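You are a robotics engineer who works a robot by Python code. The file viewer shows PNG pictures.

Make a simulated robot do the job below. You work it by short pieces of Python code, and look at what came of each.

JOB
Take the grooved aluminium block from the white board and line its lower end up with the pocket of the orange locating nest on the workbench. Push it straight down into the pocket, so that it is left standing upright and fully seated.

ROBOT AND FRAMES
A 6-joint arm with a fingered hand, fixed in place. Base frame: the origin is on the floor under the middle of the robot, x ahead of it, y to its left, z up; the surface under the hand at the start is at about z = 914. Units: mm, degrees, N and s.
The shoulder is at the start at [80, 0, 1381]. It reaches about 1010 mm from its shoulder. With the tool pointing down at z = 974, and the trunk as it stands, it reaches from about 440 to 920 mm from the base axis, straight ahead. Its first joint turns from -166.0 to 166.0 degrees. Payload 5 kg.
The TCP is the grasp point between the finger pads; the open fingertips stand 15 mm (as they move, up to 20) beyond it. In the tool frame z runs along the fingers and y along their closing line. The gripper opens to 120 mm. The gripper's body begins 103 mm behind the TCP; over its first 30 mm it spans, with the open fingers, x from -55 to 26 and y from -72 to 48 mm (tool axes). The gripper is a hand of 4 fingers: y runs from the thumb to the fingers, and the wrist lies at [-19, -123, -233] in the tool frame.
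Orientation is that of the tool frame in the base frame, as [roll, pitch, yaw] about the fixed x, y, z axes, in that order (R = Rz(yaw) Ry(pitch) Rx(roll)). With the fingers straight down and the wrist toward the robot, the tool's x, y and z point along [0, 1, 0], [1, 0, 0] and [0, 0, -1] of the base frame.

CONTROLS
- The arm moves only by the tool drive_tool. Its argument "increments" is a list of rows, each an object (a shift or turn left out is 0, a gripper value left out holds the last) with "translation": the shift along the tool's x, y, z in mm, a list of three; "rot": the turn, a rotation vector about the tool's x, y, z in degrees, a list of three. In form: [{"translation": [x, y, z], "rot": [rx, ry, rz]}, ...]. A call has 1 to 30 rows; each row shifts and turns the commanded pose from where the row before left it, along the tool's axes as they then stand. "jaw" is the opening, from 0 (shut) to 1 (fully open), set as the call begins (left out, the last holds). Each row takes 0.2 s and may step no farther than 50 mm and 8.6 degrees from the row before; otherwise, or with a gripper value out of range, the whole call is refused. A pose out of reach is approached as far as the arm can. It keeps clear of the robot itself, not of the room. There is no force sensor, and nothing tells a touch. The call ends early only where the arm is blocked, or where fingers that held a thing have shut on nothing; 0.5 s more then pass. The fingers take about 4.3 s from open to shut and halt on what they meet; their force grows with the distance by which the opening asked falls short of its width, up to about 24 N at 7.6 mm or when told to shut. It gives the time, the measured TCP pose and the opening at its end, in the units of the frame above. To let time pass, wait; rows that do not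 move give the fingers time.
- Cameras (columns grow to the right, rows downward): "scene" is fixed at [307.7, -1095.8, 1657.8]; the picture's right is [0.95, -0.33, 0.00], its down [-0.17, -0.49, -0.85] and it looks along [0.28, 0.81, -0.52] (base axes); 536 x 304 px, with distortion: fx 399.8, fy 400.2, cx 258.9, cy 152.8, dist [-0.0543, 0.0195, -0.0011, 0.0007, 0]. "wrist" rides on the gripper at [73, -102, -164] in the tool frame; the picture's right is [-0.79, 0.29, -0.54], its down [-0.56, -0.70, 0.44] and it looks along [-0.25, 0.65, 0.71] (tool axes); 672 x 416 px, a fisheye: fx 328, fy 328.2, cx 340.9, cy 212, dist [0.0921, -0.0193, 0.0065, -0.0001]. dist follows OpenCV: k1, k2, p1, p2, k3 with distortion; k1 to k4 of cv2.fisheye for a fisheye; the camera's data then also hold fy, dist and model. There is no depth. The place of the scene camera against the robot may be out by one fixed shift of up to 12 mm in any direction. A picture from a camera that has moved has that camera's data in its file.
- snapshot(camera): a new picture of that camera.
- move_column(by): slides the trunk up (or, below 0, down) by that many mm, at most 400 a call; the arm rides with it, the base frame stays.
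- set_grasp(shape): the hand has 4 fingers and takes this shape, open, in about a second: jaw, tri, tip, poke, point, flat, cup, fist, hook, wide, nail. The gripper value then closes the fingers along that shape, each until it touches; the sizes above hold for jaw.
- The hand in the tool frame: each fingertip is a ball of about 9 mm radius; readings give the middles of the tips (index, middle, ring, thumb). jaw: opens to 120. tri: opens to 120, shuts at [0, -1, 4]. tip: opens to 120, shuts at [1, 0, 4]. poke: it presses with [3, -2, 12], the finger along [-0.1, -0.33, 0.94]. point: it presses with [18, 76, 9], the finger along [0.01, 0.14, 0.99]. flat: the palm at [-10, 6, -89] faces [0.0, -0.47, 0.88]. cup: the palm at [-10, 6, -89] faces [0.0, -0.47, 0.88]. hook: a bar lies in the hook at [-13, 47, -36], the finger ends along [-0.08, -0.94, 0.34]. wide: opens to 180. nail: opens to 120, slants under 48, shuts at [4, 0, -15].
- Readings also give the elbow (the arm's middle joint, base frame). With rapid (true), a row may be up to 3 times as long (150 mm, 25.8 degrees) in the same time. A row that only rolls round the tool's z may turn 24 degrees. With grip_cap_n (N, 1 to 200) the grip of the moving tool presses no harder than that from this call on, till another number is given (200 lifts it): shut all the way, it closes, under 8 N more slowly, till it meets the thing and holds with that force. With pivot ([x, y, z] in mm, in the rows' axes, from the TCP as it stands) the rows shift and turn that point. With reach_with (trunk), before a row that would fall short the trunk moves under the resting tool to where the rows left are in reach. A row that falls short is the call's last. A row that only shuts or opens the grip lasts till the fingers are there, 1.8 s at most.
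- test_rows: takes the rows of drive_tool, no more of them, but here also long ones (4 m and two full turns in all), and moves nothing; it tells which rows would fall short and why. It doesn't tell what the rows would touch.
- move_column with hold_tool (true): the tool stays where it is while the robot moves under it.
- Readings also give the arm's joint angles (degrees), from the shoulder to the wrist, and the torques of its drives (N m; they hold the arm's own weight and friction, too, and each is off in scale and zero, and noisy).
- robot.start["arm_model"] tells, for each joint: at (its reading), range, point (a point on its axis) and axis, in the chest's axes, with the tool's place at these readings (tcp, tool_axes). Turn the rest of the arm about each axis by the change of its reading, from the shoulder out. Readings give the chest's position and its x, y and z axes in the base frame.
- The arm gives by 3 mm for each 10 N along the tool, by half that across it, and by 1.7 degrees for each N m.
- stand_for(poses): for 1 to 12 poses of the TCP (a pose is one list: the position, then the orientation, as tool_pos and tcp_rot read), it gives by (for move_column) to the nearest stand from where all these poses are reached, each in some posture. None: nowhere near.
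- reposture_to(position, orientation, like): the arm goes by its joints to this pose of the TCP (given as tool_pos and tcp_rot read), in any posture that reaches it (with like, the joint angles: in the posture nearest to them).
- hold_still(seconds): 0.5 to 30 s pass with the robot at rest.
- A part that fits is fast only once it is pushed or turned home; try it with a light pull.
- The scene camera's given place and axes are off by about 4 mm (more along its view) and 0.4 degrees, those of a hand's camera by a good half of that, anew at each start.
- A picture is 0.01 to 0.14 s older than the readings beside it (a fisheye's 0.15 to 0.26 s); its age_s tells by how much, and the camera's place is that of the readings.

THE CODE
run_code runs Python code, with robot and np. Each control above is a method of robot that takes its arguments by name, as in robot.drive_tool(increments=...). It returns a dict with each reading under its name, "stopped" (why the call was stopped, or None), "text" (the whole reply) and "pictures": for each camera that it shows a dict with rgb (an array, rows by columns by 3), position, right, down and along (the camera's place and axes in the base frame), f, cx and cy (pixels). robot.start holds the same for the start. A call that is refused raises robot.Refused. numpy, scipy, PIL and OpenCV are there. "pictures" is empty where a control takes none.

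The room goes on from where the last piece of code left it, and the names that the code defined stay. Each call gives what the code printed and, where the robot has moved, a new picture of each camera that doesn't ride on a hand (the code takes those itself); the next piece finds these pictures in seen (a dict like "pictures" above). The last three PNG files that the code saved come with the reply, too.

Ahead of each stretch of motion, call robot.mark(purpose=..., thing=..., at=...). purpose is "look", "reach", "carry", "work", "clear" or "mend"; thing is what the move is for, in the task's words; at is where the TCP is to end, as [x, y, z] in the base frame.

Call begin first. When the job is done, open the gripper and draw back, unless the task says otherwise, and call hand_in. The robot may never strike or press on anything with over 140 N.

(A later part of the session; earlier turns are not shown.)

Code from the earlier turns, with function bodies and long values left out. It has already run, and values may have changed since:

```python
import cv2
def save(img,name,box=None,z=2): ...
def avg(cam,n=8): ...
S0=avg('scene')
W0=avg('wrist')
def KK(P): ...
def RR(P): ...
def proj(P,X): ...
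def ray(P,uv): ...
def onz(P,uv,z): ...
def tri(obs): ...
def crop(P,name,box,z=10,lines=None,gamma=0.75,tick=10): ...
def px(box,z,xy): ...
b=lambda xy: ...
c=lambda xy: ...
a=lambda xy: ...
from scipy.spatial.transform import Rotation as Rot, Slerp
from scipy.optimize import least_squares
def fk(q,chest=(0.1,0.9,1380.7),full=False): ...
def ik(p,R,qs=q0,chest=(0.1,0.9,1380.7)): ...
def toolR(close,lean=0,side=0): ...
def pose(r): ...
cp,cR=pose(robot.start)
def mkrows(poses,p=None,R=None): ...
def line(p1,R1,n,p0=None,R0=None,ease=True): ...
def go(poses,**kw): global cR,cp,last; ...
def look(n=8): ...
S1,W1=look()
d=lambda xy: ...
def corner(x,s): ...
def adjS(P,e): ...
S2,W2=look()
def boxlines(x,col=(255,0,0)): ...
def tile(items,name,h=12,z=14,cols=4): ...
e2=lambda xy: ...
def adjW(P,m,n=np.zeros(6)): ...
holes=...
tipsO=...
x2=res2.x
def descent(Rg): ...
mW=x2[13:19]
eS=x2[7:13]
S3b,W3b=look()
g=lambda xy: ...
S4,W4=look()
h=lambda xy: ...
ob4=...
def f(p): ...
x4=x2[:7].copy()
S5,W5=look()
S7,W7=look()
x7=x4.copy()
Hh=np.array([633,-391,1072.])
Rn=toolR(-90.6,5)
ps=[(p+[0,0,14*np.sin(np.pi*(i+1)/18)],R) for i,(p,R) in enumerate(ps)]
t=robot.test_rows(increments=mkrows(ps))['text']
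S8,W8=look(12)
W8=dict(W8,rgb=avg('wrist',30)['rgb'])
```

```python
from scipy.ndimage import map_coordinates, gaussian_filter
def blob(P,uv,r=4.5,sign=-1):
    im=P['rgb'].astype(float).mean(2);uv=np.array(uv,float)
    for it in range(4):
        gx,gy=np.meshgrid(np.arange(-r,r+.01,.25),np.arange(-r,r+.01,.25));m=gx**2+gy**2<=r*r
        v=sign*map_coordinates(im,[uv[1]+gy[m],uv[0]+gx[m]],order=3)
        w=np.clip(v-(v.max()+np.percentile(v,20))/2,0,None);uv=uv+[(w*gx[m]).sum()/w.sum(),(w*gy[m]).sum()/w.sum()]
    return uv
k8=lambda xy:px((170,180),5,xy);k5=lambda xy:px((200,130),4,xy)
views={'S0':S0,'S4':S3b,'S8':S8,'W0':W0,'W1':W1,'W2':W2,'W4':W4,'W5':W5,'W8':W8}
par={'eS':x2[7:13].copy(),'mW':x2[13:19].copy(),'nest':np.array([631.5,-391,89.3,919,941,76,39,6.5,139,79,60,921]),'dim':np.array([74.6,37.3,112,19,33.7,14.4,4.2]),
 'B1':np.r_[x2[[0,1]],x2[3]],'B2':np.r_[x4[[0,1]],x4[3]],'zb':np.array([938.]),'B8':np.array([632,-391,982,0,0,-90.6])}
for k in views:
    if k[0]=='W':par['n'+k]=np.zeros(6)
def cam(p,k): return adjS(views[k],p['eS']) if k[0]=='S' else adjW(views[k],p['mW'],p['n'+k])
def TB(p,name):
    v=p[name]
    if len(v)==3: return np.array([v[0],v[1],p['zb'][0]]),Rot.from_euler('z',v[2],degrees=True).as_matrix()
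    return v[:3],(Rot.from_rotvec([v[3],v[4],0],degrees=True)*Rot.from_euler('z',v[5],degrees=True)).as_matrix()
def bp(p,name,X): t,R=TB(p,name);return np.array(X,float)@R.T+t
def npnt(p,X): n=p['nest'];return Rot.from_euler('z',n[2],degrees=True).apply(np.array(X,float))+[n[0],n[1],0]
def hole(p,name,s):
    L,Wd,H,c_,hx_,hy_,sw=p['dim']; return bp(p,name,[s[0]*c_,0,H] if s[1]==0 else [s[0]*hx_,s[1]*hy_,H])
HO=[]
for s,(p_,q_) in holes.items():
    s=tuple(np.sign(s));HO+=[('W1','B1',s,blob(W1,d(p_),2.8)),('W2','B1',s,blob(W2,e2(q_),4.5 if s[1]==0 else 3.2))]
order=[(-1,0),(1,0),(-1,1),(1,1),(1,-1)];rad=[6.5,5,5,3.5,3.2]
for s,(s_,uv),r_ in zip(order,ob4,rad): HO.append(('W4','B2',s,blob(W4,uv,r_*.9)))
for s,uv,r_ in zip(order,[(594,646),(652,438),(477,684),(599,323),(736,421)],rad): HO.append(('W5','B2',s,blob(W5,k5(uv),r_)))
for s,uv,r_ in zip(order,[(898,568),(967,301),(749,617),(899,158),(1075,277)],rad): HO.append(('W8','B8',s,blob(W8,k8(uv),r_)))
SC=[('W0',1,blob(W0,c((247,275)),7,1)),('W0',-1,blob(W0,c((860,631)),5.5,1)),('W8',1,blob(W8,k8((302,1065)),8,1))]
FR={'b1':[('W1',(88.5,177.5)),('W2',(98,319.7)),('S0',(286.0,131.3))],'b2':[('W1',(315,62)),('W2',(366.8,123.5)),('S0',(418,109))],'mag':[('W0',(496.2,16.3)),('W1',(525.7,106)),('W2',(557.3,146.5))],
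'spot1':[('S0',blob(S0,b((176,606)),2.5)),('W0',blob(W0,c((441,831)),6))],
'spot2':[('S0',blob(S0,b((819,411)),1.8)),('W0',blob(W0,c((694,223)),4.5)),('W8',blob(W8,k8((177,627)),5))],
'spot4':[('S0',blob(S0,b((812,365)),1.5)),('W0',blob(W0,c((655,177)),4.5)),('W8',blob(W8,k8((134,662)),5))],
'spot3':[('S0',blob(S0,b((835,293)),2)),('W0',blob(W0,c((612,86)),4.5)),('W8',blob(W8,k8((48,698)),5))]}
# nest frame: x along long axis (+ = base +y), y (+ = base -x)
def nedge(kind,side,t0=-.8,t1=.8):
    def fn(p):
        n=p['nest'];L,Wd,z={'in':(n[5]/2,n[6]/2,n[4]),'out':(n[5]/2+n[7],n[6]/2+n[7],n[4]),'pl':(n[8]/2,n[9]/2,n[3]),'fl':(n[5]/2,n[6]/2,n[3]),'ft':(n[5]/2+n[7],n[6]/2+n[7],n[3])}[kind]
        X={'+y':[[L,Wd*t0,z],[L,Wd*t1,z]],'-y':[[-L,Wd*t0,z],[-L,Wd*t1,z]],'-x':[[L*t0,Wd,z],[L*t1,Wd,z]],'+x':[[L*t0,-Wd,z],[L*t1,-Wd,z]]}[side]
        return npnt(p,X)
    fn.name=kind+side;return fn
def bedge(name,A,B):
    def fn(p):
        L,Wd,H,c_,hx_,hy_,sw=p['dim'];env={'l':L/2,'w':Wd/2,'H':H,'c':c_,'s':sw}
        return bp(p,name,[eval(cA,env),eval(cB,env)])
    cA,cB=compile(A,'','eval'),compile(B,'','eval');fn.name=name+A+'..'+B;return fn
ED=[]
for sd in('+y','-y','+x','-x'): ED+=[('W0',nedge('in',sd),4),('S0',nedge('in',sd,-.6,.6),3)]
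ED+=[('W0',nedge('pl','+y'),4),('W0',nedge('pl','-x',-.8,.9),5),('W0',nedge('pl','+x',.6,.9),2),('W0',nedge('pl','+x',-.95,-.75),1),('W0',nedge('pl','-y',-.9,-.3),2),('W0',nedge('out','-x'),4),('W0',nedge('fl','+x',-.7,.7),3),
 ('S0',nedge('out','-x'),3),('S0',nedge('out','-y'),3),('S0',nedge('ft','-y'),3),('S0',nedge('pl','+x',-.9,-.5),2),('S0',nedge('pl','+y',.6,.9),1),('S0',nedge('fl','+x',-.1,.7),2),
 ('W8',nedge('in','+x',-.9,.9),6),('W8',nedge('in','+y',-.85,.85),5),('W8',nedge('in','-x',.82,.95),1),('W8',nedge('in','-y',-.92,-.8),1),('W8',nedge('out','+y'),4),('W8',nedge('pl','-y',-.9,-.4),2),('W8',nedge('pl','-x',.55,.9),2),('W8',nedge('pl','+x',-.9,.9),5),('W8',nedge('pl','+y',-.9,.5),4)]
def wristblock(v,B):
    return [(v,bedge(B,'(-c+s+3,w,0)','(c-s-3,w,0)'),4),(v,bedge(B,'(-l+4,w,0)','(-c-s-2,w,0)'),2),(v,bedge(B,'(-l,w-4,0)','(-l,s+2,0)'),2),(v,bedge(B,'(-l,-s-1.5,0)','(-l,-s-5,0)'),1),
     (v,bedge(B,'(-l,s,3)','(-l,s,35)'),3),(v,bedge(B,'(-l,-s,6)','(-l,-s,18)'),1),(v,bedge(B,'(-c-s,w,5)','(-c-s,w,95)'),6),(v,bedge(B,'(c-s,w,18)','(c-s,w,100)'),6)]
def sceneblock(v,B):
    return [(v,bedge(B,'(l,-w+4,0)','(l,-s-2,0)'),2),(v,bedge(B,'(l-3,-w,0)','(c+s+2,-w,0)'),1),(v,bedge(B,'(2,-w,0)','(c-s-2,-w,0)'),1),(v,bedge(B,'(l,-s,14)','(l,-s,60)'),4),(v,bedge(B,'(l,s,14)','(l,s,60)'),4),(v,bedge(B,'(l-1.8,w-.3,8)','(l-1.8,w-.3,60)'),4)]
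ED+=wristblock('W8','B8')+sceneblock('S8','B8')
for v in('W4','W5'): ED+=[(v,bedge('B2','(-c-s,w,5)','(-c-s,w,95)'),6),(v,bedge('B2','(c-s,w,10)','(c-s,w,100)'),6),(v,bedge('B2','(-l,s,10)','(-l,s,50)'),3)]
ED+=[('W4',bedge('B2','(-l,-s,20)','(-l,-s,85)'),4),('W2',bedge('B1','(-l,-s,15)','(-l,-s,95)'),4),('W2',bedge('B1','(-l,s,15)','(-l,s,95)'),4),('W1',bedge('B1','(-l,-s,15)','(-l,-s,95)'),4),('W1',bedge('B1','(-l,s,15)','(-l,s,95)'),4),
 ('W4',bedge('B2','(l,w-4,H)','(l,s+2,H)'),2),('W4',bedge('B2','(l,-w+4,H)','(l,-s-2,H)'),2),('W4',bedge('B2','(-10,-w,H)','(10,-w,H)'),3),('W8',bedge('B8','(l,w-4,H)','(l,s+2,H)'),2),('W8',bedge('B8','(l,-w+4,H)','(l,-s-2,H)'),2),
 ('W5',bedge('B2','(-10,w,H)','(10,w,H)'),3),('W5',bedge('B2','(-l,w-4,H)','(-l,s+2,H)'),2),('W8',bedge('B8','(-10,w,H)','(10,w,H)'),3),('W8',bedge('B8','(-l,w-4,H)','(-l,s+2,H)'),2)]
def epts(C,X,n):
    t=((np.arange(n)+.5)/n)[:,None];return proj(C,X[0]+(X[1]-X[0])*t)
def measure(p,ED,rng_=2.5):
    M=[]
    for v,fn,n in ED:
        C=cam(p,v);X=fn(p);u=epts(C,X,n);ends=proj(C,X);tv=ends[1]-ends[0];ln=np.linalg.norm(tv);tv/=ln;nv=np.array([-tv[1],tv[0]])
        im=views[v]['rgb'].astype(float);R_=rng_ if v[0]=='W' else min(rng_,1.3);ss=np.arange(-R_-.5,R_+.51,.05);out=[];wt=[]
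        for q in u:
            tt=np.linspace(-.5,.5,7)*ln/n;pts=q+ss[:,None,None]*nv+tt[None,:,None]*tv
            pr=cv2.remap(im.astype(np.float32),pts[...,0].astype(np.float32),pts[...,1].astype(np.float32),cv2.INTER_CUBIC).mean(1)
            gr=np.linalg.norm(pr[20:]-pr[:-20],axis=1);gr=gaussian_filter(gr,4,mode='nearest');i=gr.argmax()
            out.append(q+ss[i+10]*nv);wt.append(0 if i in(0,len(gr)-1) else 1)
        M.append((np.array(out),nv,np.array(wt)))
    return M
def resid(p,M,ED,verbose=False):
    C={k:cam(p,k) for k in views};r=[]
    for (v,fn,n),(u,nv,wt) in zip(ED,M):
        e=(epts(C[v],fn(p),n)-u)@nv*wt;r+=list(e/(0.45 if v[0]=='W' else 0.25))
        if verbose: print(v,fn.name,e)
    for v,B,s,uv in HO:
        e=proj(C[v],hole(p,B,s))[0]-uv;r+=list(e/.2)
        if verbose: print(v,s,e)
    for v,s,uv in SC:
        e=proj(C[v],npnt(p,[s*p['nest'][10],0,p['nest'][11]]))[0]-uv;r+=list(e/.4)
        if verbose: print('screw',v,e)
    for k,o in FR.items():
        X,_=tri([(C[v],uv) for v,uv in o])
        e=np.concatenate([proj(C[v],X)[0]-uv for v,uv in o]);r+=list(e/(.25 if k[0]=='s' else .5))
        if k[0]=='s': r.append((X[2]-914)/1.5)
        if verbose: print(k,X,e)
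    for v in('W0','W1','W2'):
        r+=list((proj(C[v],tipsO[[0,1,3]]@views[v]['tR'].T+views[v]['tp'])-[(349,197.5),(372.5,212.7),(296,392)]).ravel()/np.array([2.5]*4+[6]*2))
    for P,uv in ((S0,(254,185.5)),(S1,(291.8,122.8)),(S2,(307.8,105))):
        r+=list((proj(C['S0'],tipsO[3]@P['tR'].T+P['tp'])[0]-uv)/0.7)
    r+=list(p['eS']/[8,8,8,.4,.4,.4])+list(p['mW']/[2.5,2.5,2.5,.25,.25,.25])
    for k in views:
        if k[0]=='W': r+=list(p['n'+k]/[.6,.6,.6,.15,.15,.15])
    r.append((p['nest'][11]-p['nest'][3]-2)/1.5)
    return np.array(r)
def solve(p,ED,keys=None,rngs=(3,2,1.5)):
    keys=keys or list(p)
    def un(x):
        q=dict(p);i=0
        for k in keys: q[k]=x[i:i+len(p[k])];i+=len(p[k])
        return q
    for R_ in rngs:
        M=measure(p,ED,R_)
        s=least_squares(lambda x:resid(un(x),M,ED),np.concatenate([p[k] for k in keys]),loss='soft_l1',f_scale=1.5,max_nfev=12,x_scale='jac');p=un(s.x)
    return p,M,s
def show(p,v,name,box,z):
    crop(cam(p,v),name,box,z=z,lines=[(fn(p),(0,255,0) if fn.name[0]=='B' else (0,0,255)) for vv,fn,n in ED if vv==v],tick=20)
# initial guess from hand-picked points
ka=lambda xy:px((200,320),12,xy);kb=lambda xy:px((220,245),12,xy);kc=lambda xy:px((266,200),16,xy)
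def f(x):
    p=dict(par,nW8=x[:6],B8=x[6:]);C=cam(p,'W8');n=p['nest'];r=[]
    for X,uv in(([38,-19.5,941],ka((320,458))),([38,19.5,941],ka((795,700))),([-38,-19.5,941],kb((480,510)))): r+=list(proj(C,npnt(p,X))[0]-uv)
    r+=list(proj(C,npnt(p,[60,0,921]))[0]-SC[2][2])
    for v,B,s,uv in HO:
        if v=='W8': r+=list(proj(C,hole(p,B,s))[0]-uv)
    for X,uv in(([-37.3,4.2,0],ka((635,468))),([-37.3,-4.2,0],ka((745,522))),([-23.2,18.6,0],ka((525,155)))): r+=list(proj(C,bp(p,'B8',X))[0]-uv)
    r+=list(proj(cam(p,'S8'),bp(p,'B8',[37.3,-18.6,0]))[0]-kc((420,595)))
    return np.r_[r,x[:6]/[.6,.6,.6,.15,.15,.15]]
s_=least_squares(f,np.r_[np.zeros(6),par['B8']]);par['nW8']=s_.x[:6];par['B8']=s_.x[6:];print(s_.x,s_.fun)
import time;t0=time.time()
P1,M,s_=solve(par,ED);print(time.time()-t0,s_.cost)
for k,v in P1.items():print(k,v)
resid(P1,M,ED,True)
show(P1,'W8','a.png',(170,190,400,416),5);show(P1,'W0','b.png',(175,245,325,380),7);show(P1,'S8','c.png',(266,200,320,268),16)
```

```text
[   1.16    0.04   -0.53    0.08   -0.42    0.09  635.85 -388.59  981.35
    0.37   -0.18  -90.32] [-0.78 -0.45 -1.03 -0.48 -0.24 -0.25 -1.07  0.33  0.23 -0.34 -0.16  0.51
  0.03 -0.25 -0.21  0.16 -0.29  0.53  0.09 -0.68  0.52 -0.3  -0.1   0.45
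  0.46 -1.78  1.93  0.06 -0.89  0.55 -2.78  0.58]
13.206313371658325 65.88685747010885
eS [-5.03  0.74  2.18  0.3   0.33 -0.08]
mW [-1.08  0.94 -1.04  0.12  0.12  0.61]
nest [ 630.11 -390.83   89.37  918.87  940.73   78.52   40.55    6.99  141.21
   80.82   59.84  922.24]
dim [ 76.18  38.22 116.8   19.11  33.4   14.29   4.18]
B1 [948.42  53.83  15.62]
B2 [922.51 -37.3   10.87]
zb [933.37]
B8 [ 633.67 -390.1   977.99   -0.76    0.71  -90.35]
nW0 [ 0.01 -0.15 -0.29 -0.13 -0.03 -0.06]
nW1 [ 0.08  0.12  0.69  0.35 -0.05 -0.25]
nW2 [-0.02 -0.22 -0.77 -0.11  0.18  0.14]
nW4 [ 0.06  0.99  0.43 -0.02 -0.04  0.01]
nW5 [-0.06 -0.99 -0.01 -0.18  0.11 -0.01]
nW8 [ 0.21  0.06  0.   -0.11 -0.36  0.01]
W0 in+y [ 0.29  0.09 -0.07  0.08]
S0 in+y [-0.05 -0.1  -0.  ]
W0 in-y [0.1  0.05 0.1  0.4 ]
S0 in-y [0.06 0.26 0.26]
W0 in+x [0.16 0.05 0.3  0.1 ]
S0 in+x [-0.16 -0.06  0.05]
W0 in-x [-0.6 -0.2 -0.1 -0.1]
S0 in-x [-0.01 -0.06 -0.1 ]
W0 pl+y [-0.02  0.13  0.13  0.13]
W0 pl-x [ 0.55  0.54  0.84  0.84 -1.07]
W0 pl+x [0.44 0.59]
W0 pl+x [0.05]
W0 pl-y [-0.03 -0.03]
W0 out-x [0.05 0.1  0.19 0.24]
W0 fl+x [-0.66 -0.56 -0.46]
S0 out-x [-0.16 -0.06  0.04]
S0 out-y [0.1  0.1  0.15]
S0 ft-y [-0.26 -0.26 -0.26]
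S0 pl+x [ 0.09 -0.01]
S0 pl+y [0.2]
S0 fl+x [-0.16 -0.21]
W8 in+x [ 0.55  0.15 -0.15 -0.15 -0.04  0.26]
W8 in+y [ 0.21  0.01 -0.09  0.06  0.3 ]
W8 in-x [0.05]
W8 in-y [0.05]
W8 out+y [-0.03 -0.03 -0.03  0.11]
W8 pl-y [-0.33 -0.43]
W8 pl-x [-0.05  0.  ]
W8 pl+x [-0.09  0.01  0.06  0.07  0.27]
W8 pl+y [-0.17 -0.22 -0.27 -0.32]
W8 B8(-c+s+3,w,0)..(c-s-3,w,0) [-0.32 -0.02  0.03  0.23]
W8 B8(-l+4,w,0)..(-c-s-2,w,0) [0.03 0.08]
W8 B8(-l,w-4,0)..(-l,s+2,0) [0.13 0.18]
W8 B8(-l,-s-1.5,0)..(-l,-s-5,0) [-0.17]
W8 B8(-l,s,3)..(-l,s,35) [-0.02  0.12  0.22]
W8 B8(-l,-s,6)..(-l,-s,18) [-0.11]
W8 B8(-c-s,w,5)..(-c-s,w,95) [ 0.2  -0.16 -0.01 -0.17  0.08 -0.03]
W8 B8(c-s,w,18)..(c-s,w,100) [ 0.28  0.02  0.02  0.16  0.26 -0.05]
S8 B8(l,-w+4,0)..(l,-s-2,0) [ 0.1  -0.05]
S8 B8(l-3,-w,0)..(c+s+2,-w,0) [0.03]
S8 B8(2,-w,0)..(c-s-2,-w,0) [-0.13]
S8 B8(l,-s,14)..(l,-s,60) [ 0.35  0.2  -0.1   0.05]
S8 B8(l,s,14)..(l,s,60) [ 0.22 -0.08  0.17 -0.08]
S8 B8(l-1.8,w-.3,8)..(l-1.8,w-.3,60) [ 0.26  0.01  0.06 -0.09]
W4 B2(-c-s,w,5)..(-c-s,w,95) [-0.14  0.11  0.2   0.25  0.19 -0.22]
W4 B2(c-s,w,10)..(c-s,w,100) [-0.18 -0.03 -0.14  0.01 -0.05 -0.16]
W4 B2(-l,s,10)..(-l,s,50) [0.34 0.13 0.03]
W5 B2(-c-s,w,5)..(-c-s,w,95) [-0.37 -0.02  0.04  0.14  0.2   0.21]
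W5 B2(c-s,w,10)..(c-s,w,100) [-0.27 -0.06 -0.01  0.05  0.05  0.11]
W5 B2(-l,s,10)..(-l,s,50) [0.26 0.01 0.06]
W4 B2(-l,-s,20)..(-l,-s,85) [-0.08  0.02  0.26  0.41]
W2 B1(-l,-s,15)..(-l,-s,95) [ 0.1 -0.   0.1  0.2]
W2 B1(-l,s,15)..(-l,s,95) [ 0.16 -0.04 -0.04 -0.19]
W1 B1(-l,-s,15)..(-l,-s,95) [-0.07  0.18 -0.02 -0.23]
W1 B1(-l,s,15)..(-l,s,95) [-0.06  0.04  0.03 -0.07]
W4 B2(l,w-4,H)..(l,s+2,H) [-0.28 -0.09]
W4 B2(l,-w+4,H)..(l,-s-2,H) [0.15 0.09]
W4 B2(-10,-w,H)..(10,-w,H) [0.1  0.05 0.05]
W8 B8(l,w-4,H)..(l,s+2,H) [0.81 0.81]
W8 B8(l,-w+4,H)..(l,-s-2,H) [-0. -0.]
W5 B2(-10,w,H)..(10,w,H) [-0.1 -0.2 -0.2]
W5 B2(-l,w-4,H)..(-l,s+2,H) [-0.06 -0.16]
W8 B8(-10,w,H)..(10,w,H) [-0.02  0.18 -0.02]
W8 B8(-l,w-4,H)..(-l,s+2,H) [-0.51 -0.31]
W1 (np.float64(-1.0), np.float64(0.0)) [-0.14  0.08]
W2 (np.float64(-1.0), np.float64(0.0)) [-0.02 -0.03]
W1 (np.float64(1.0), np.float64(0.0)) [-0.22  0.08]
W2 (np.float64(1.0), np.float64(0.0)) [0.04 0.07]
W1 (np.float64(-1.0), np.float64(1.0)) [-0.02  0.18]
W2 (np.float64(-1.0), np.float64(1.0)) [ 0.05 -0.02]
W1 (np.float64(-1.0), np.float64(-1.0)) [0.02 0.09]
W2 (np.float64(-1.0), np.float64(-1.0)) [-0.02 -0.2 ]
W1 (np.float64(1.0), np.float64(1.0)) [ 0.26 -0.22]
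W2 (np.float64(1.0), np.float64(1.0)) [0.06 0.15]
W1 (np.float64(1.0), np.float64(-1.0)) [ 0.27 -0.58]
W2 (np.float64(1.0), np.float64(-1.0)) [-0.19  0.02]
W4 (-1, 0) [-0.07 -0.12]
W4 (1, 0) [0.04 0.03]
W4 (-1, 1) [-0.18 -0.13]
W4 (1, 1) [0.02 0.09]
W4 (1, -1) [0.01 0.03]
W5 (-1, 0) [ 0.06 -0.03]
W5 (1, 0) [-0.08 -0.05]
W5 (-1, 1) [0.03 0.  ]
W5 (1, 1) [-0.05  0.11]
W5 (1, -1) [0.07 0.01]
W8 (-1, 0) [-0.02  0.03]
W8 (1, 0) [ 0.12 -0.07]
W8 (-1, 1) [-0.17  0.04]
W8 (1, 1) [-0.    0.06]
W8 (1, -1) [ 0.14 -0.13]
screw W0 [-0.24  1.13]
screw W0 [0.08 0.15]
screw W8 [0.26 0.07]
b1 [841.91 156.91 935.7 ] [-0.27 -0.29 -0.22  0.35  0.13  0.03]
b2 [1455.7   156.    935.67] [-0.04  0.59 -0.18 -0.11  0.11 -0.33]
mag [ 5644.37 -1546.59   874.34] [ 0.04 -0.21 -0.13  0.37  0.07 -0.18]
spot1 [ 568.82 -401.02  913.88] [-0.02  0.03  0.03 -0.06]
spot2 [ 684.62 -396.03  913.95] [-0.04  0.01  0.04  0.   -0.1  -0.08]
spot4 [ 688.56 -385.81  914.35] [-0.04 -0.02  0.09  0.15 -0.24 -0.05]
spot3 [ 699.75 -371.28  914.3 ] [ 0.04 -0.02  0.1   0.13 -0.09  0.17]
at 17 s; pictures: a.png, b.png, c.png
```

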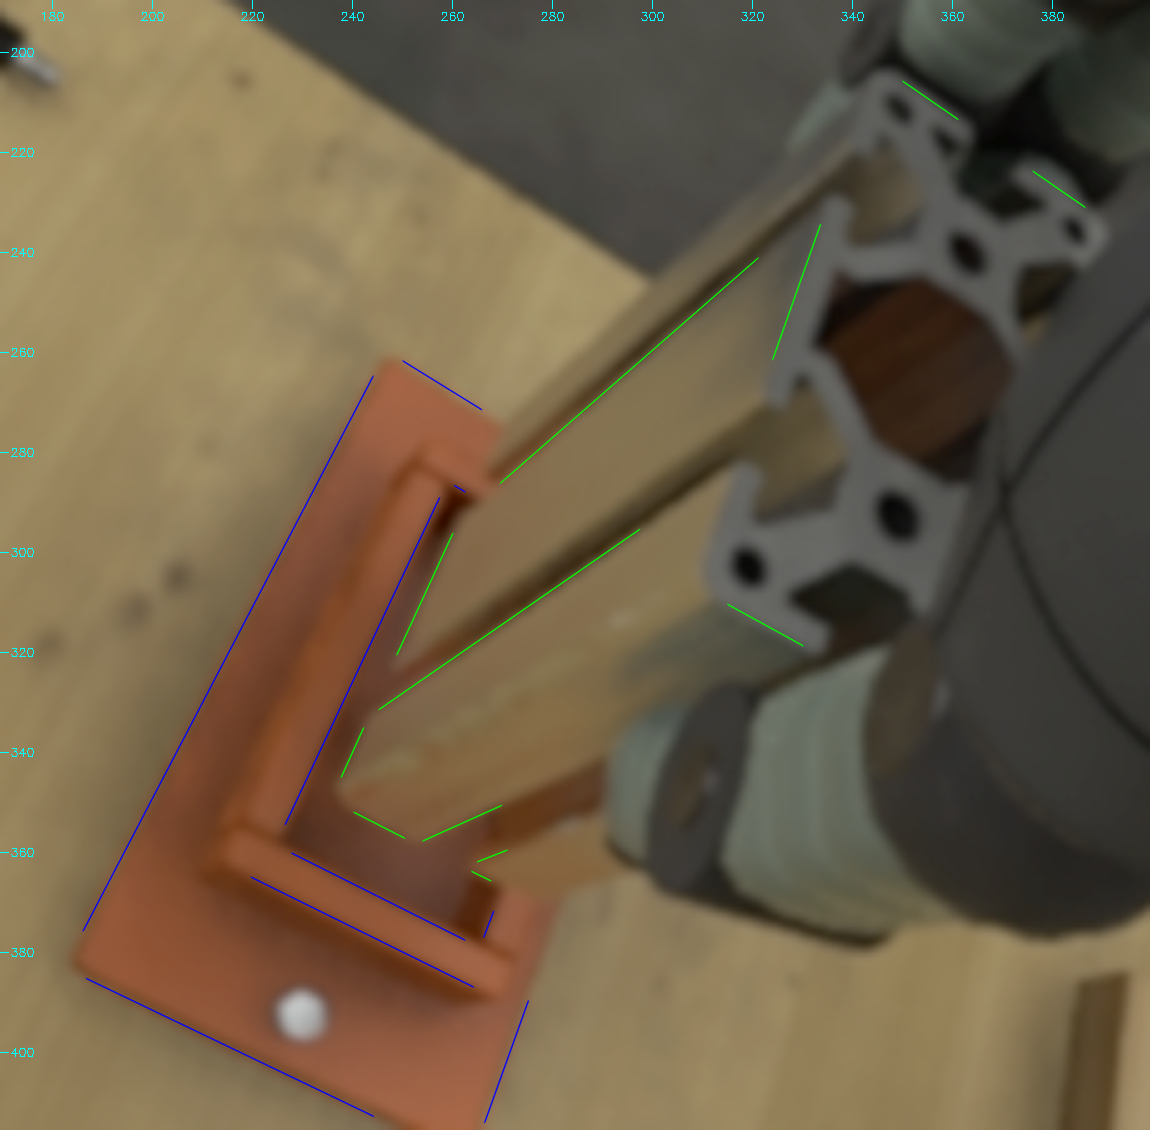

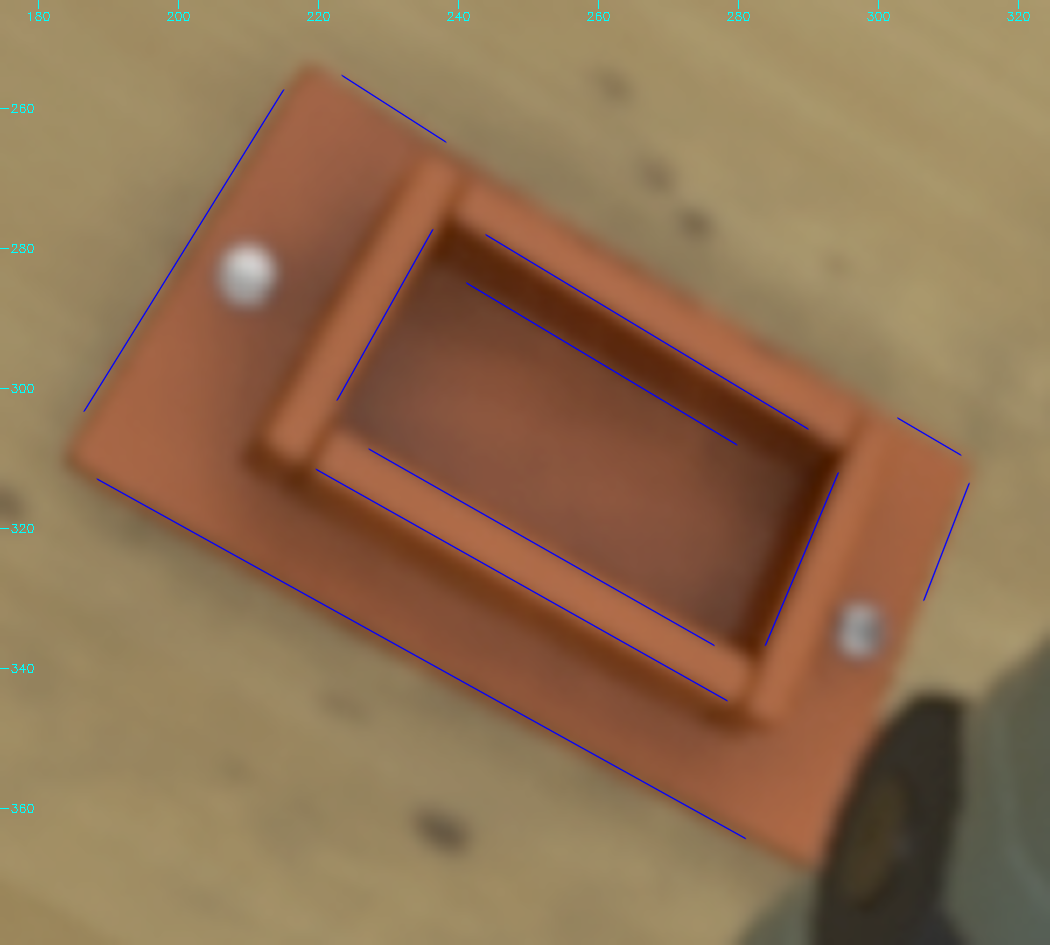

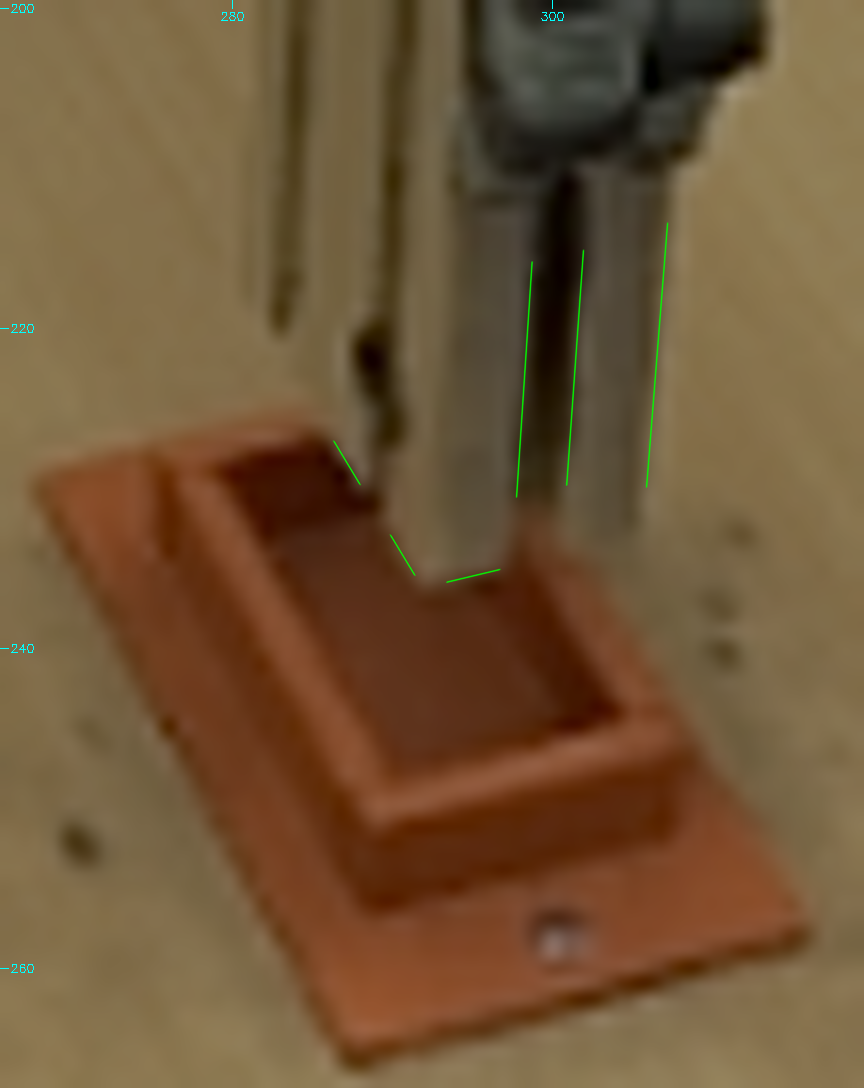

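```python
def correct(p,B,zfoot,gain=1.0):
    t,R=TB(p,B);n=p['nest'];Rd=Rot.from_euler('z',n[2]-180,degrees=True).as_matrix()
    dR=Rot.from_rotvec(gain*Rot.from_matrix(Rd@R.T).as_rotvec()).as_matrix()
    return np.array([n[0],n[1],zfoot])+dR@(cp-t),dR@cR
pn,Rn=correct(P1,'B8',947.0,0.8);print(pn,cp)
robot.mark(purpose='carry',thing='grooved aluminium block',at=pn.round(1).tolist())
cp8=cp.copy()
go(line(pn,Rn,4))
S9,W9=look(24)
crop(W9,'a.png',(170,190,400,416),z=5,tick=20)
crop(S9,'c.png',(266,200,320,268),z=16)
```

```text
[ 628.5  -392.72 1040.99] [ 633. -391. 1072.]
stopped None t 18.5 pos [ 628.  -393.  1042.1] err [-0.5  -0.28  1.11] [ 0.09  0.16 -0.17] open 66.6
 q [25.4, 39.8, 0.0, 86.9, -37.9, -103.1, 48.9] tau [1.54, 30.01, -0.4, 12.74, -0.95, 1.16, 0.0] chest [0.4, 0.7, 1380.7]
at 19 s; pictures: scene, a.png, c.png
```

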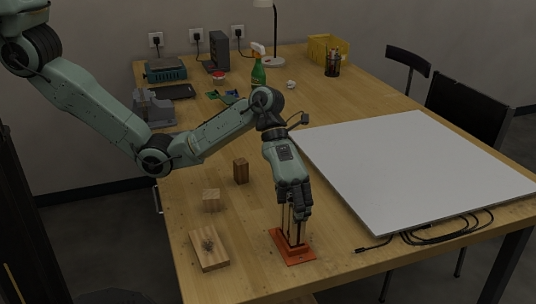

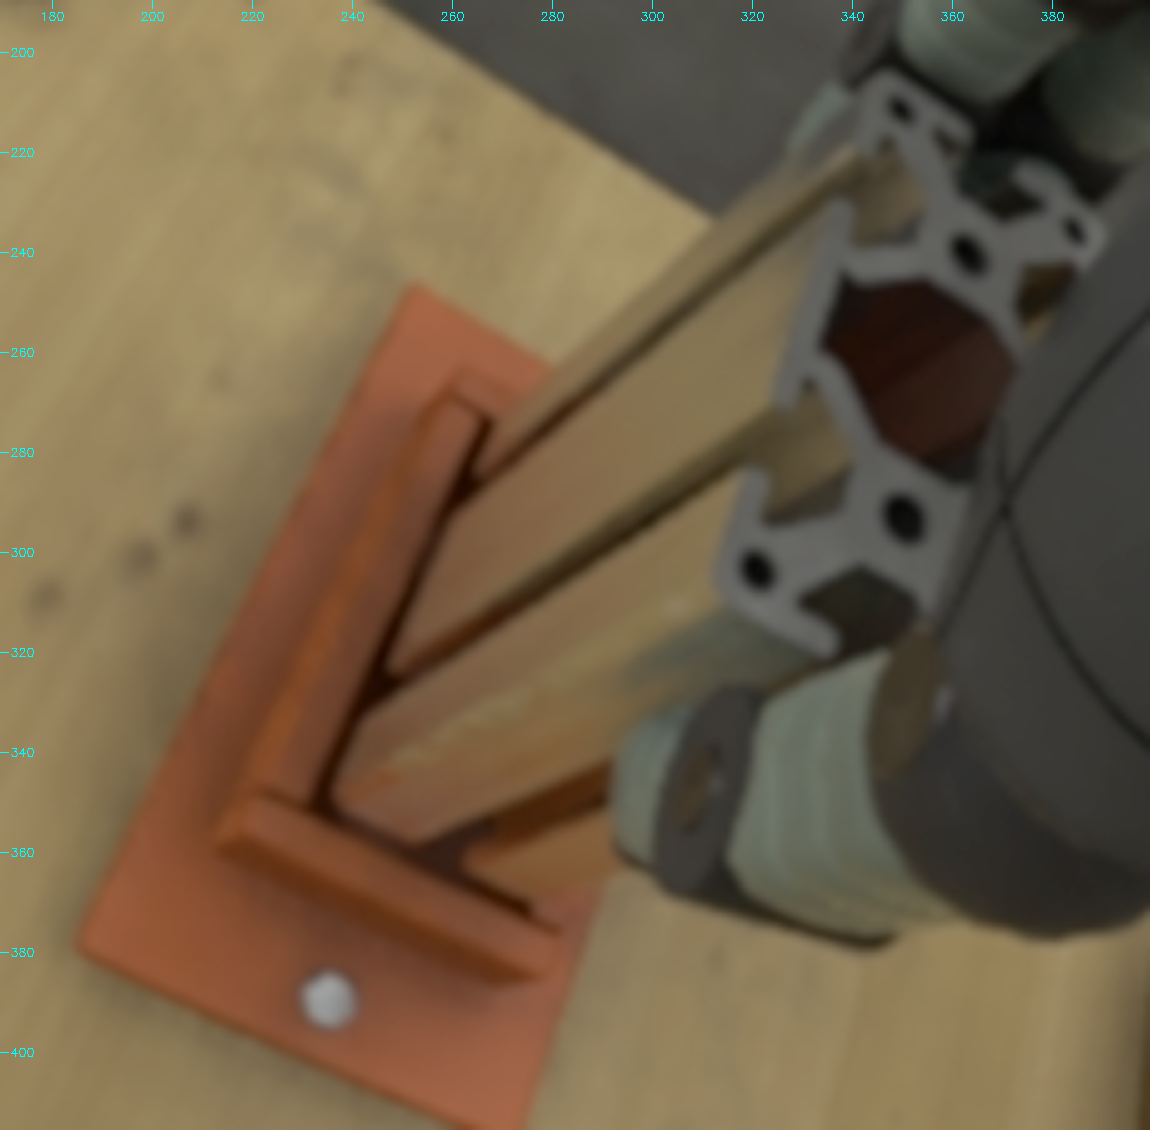

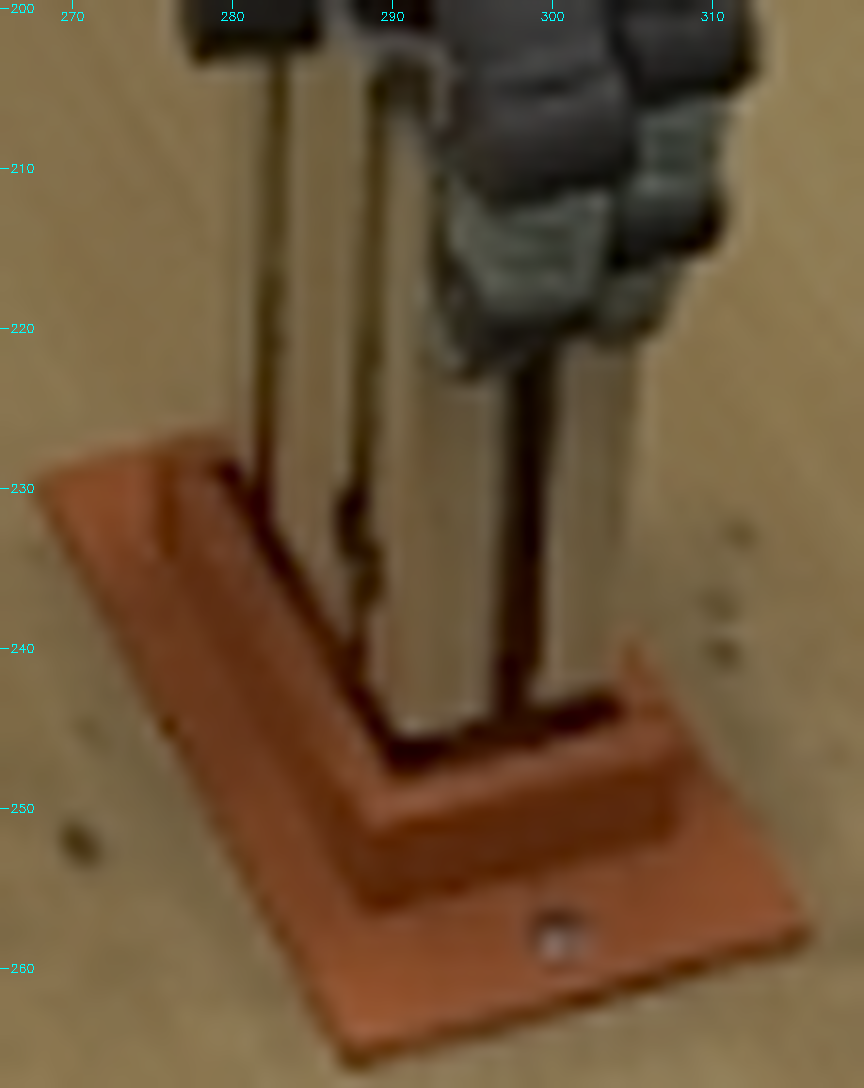

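```python
k9=lambda xy:px((170,190),5,xy)
views['W9']=W9;views['S9']=S9
for s,uv,r_ in zip(order,[(903,520),(968,254),(757,569),(900,110),(1076,230)],rad): HO.append(('W9','B9',s,blob(W9,k9(uv),r_)))
SC.append(('W9',1,blob(W9,k9((329,999)),8,1)))
for k,uv in(('spot2',(187,520)),('spot4',(140,559)),('spot3',(46,598))): FR[k].append(('W9',blob(W9,k9(uv),5.5)))
p2=dict(P1,nW9=np.zeros(6),B9=np.array([630.1,-390.8,947,0,0,-90.6]))
def f(x):
    p=dict(p2,nW9=x[:6],B9=x[6:]);C=cam(p,'W9');n=p['nest'];r=[]
    r+=list(proj(C,npnt(p,[n[10],0,n[11]]))[0]-SC[3][2])
    for k in('spot2','spot3','spot4'):
        X,_=tri([(cam(p,v),uv) for v,uv in FR[k][:3]]);r+=list(proj(C,X)[0]-FR[k][3][1])
    for v,B,s,uv in HO:
        if v=='W9': r+=list(proj(C,hole(p,B,s))[0]-uv)
    for X,uv in(([-38.1,4.2,0],k9((413,846))),([-38.1,-4.2,0],k9((458,868))),([-23.3,19.1,0],k9((362,716)))): r+=list(proj(C,bp(p,'B9',X))[0]-uv)
    r+=list(proj(cam(p,'S9'),bp(p,'B9',[38.1,-19.1,0]))[0]-kc((398,745)))
    return np.r_[np.array(r)*2,x[:6]/[.6,.6,.6,.15,.15,.15]]
s_=least_squares(f,np.r_[np.zeros(6),p2['B9']]);p2['nW9']=s_.x[:6];p2['B9']=s_.x[6:];print(s_.x,s_.fun)
n0=len(ED)
ED+=[('W9',fn,n) for v,fn,n in ED if v=='W8' and fn.name[0]!='B' and fn.name not in('in-x','in-y')]+wristblock('W9','B9')+[('S9',bedge('B9','(l,-w+4,0)','(l,-s-2,0)'),2),('S9',bedge('B9','(l,w-4,0)','(l,s+2,0)'),2),('S9',bedge('B9','(l-3,-w,0)','(c+s+2,-w,0)'),1),('S9',bedge('B9','(-c+s+3,-w,0)','(c-s-3,-w,0)'),2),('S9',bedge('B9','(l,-s,14)','(l,-s,60)'),4),('S9',bedge('B9','(l,s,14)','(l,s,60)'),4),('W9',bedge('B9','(-10,w,H)','(10,w,H)'),3),('W9',bedge('B9','(-l,w-4,H)','(-l,s+2,H)'),2)]
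P2,M,s_=solve(p2,ED,rngs=(1.3,1.2));print(s_.cost)
for k,v in P2.items():print(k,v)
for (v,fn,n),(u,nv,wt) in list(zip(ED,M))[n0:]: print(v,fn.name,(epts(cam(P2,v),fn(P2),n)-u)@nv,wt)
cov=np.linalg.inv(s_.jac.T@s_.jac);off={};i=0
for k in P2: off[k]=i;i+=len(P2[k])
for j,jn in((0,0),(1,1),(2,4)):
    e=np.zeros(i);e[off['B9']+j]=1;e[off['nest']+jn]=-1;print(P2['B9'][j]-P2['nest'][jn],'+-',np.sqrt(e@cov@e))
print(np.sqrt(np.diag(cov))[off['B9']:off['B9']+6])
show(P2,'W9','a.png',(200,260,320,400),8);show(P2,'S9','c.png',(266,200,320,268),16)
```

```text
[   0.43   -0.74   -0.23   -0.19   -0.13    0.09  629.59 -390.8   948.71
    0.28   -0.39  -90.14] [-0.44 -1.35  0.22  0.31  0.18  0.18 -0.07  0.22 -0.23 -0.06  0.28  0.02
  0.23  0.07 -0.25  0.23 -0.05 -0.23 -0.69 -0.58  0.25 -0.16  0.31  0.54
 -0.57 -0.4   0.71 -1.24 -0.38 -1.25 -0.89  0.59]
82.0194805269068
eS [-5.34  2.23  3.67  0.22  0.35 -0.12]
mW [-0.85  1.17 -0.47  0.12  0.11  0.52]
nest [ 630.1  -390.22   89.56  918.9   940.97   78.26   40.35    7.11  141.22
   81.03   59.84  922.02]
dim [ 76.15  38.06 116.05  19.06  33.33  14.27   4.14]
B1 [948.32  54.11  15.69]
B2 [922.55 -36.81  10.98]
zb [933.93]
B8 [ 633.8  -389.48  978.54   -0.66    0.67  -90.32]
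nW0 [-0.12 -0.15 -0.13 -0.1  -0.04 -0.09]
nW1 [ 0.15  0.09  0.8   0.34 -0.05 -0.28]
nW2 [-0.07 -0.35 -0.78 -0.13  0.19  0.11]
nW4 [ 0.09  1.08  0.32 -0.06 -0.04  0.01]
nW5 [-0.09 -1.08  0.07 -0.17  0.11 -0.01]
nW8 [-0.24  0.42  0.33 -0.02 -0.38 -0.02]
nW9 [ 0.76 -0.6  -0.62 -0.09 -0.01  0.09]
B9 [ 630.17 -390.33  948.96    0.32   -0.34  -90.04]
W9 in+x [0.16 0.   0.24 0.34 0.08 0.37] [1 1 1 1 1 1]
W9 in+y [0.22 0.06 0.11 0.15 0.55] [1 1 1 1 1]
W9 out+y [-0.14 -0.15 -0.06  0.09] [1 1 1 1]
W9 pl-y [0.1  0.15] [1 1]
W9 pl-x [0.16 0.2 ] [1 1]
W9 pl+x [-0.48 -0.14 -0.2  -0.06  0.07] [1 1 1 1 1]
W9 pl+y [-0.24 -0.15 -0.11 -0.12] [1 1 1 1]
W9 B9(-c+s+3,w,0)..(c-s-3,w,0) [ 0.08 -0.02 -0.22 -0.37] [1 1 1 1]
W9 B9(-l+4,w,0)..(-c-s-2,w,0) [0.04 0.04] [1 1]
W9 B9(-l,w-4,0)..(-l,s+2,0) [0.02 0.22] [1 1]
W9 B9(-l,-s-1.5,0)..(-l,-s-5,0) [-0.14] [1]
W9 B9(-l,s,3)..(-l,s,35) [-0.19 -0.03 -0.13] [1 1 1]
W9 B9(-l,-s,6)..(-l,-s,18) [0.9] [1]
W9 B9(-c-s,w,5)..(-c-s,w,95) [ 0.14 -0.21 -0.15 -0.2   0.01 -0.14] [1 1 1 1 1 1]
W9 B9(c-s,w,18)..(c-s,w,100) [-0.24 -0.04 -0.09 -0.18 -0.08 -0.18] [1 1 1 1 1 1]
S9 B9(l,-w+4,0)..(l,-s-2,0) [-0.09  0.11] [1 1]
S9 B9(l,w-4,0)..(l,s+2,0) [-0.06  0.04] [1 1]
S9 B9(l-3,-w,0)..(c+s+2,-w,0) [-0.25] [1]
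S9 B9(-c+s+3,-w,0)..(c-s-3,-w,0) [0.15 0.05] [1 1]
S9 B9(l,-s,14)..(l,-s,60) [-0.19 -0.14 -0.09 -0.09] [1 1 1 1]
S9 B9(l,s,14)..(l,s,60) [-0.16 -0.01  0.14 -0.26] [1 1 1 1]
W9 B9(-10,w,H)..(10,w,H) [-0.11 -0.01  0.84] [1 1 1]
W9 B9(-l,w-4,H)..(-l,s+2,H) [-0.25 -0.3 ] [1 1]
0.07041241569925205 +- 0.17787875080911925
-0.10711741099271421 +- 0.226292062663473
7.987988746729798 +- 0.4718368204719406
[0.68 0.81 0.77 0.21 0.19 0.25]
at 19 s; pictures: a.png, c.png
```

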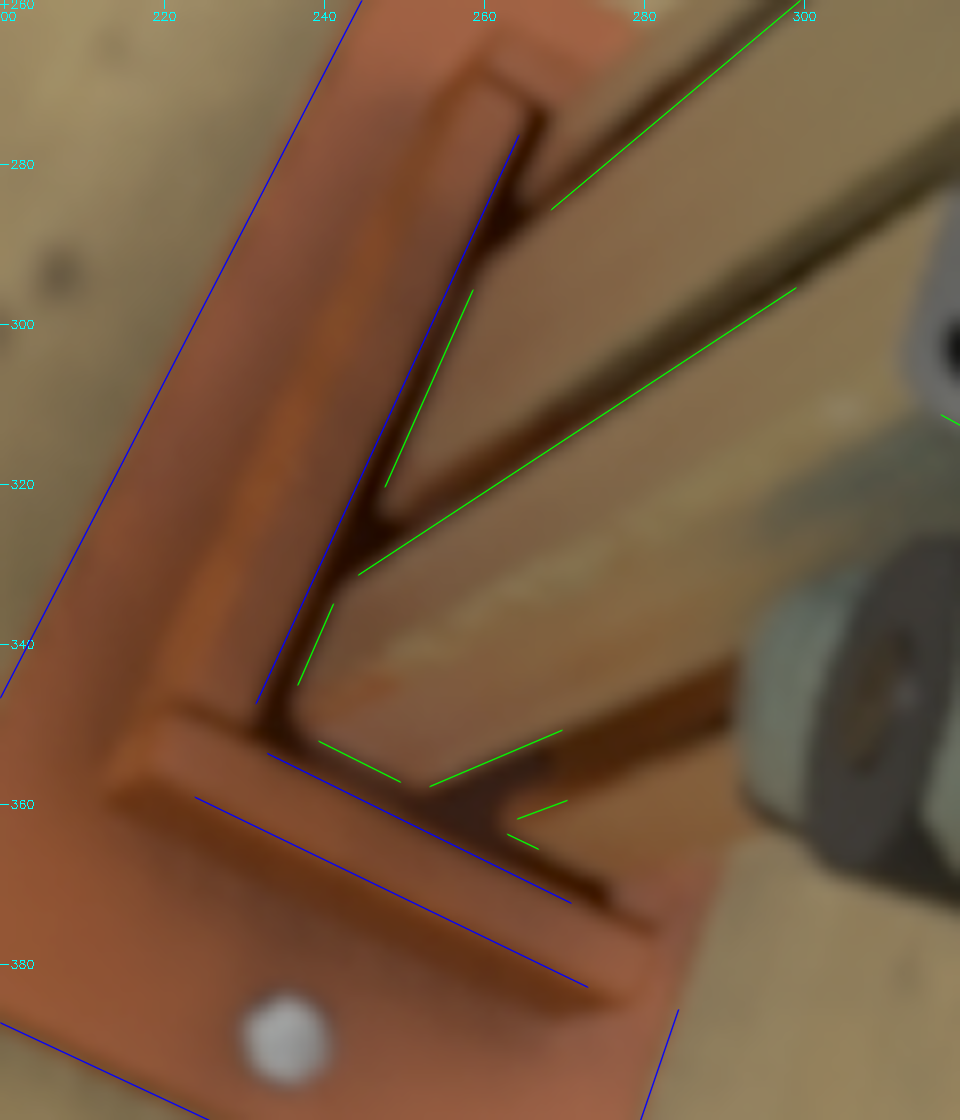

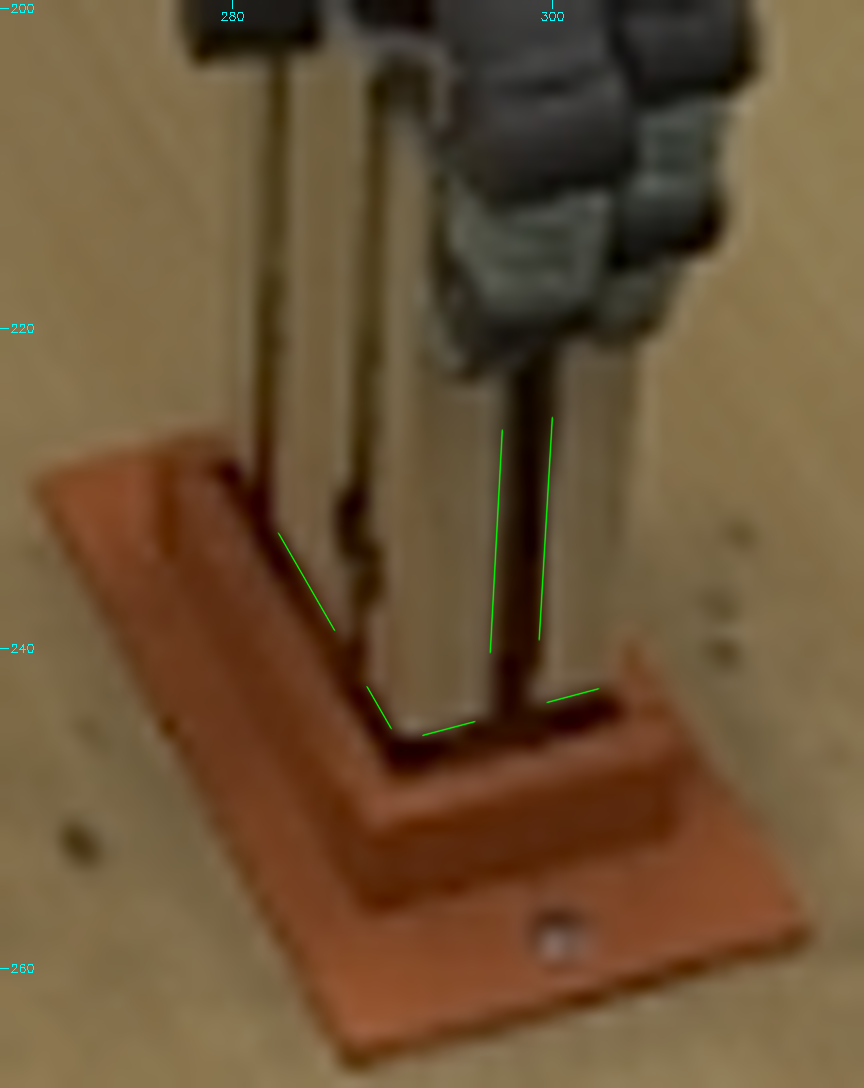

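```python
pn,Rn=correct(P2,'B9',934.0,0.5);print(pn,cp)
robot.mark(purpose='work',thing='grooved aluminium block',at=(pn-[0,0,15]).round(1).tolist())
go([(pn+[0,0,dz],Rn) for dz in(11,7,3.5,0)])
S10,W10=look(16)
def holes_now(W): return np.array([blob(W,uv,r_) for (v,B,s,uv),r_ in zip([h_ for h_ in HO if h_[0]=='W9'],rad)])
print(holes_now(W10)-holes_now(W9),last['fingertips'])
crop(W10,'a.png',(170,190,400,416),z=5,tick=20)
crop(S10,'c.png',(266,200,320,268),z=16)
```

```text
[ 628.69 -392.35 1026.04] [ 628.5  -392.72 1040.99]
stopped None t 19.8 pos [ 629.7 -392.  1026.1] err [1.01 0.35 0.06] [-0.15  0.2  -0.07] open 66.6
 q [25.2, 38.7, 0.0, 86.0, -38.2, -101.4, 50.1] tau [1.84, 29.73, -0.44, 13.11, -1.03, 1.28, 0.1] chest [0.3, 0.8, 1380.7]
[[-0.02 -0.  ]
 [ 0.05  0.1 ]
 [-0.05 -0.07]
 [ 0.01 -0.01]
 [-0.    0.01]] [[11.0, 42.5, 5.1], [-10.6, 43.2, 5.1], [-32.5, -4.5, -77.9], [0.3, -44.9, 3.7]]
at 20 s; pictures: scene, a.png, c.png
```

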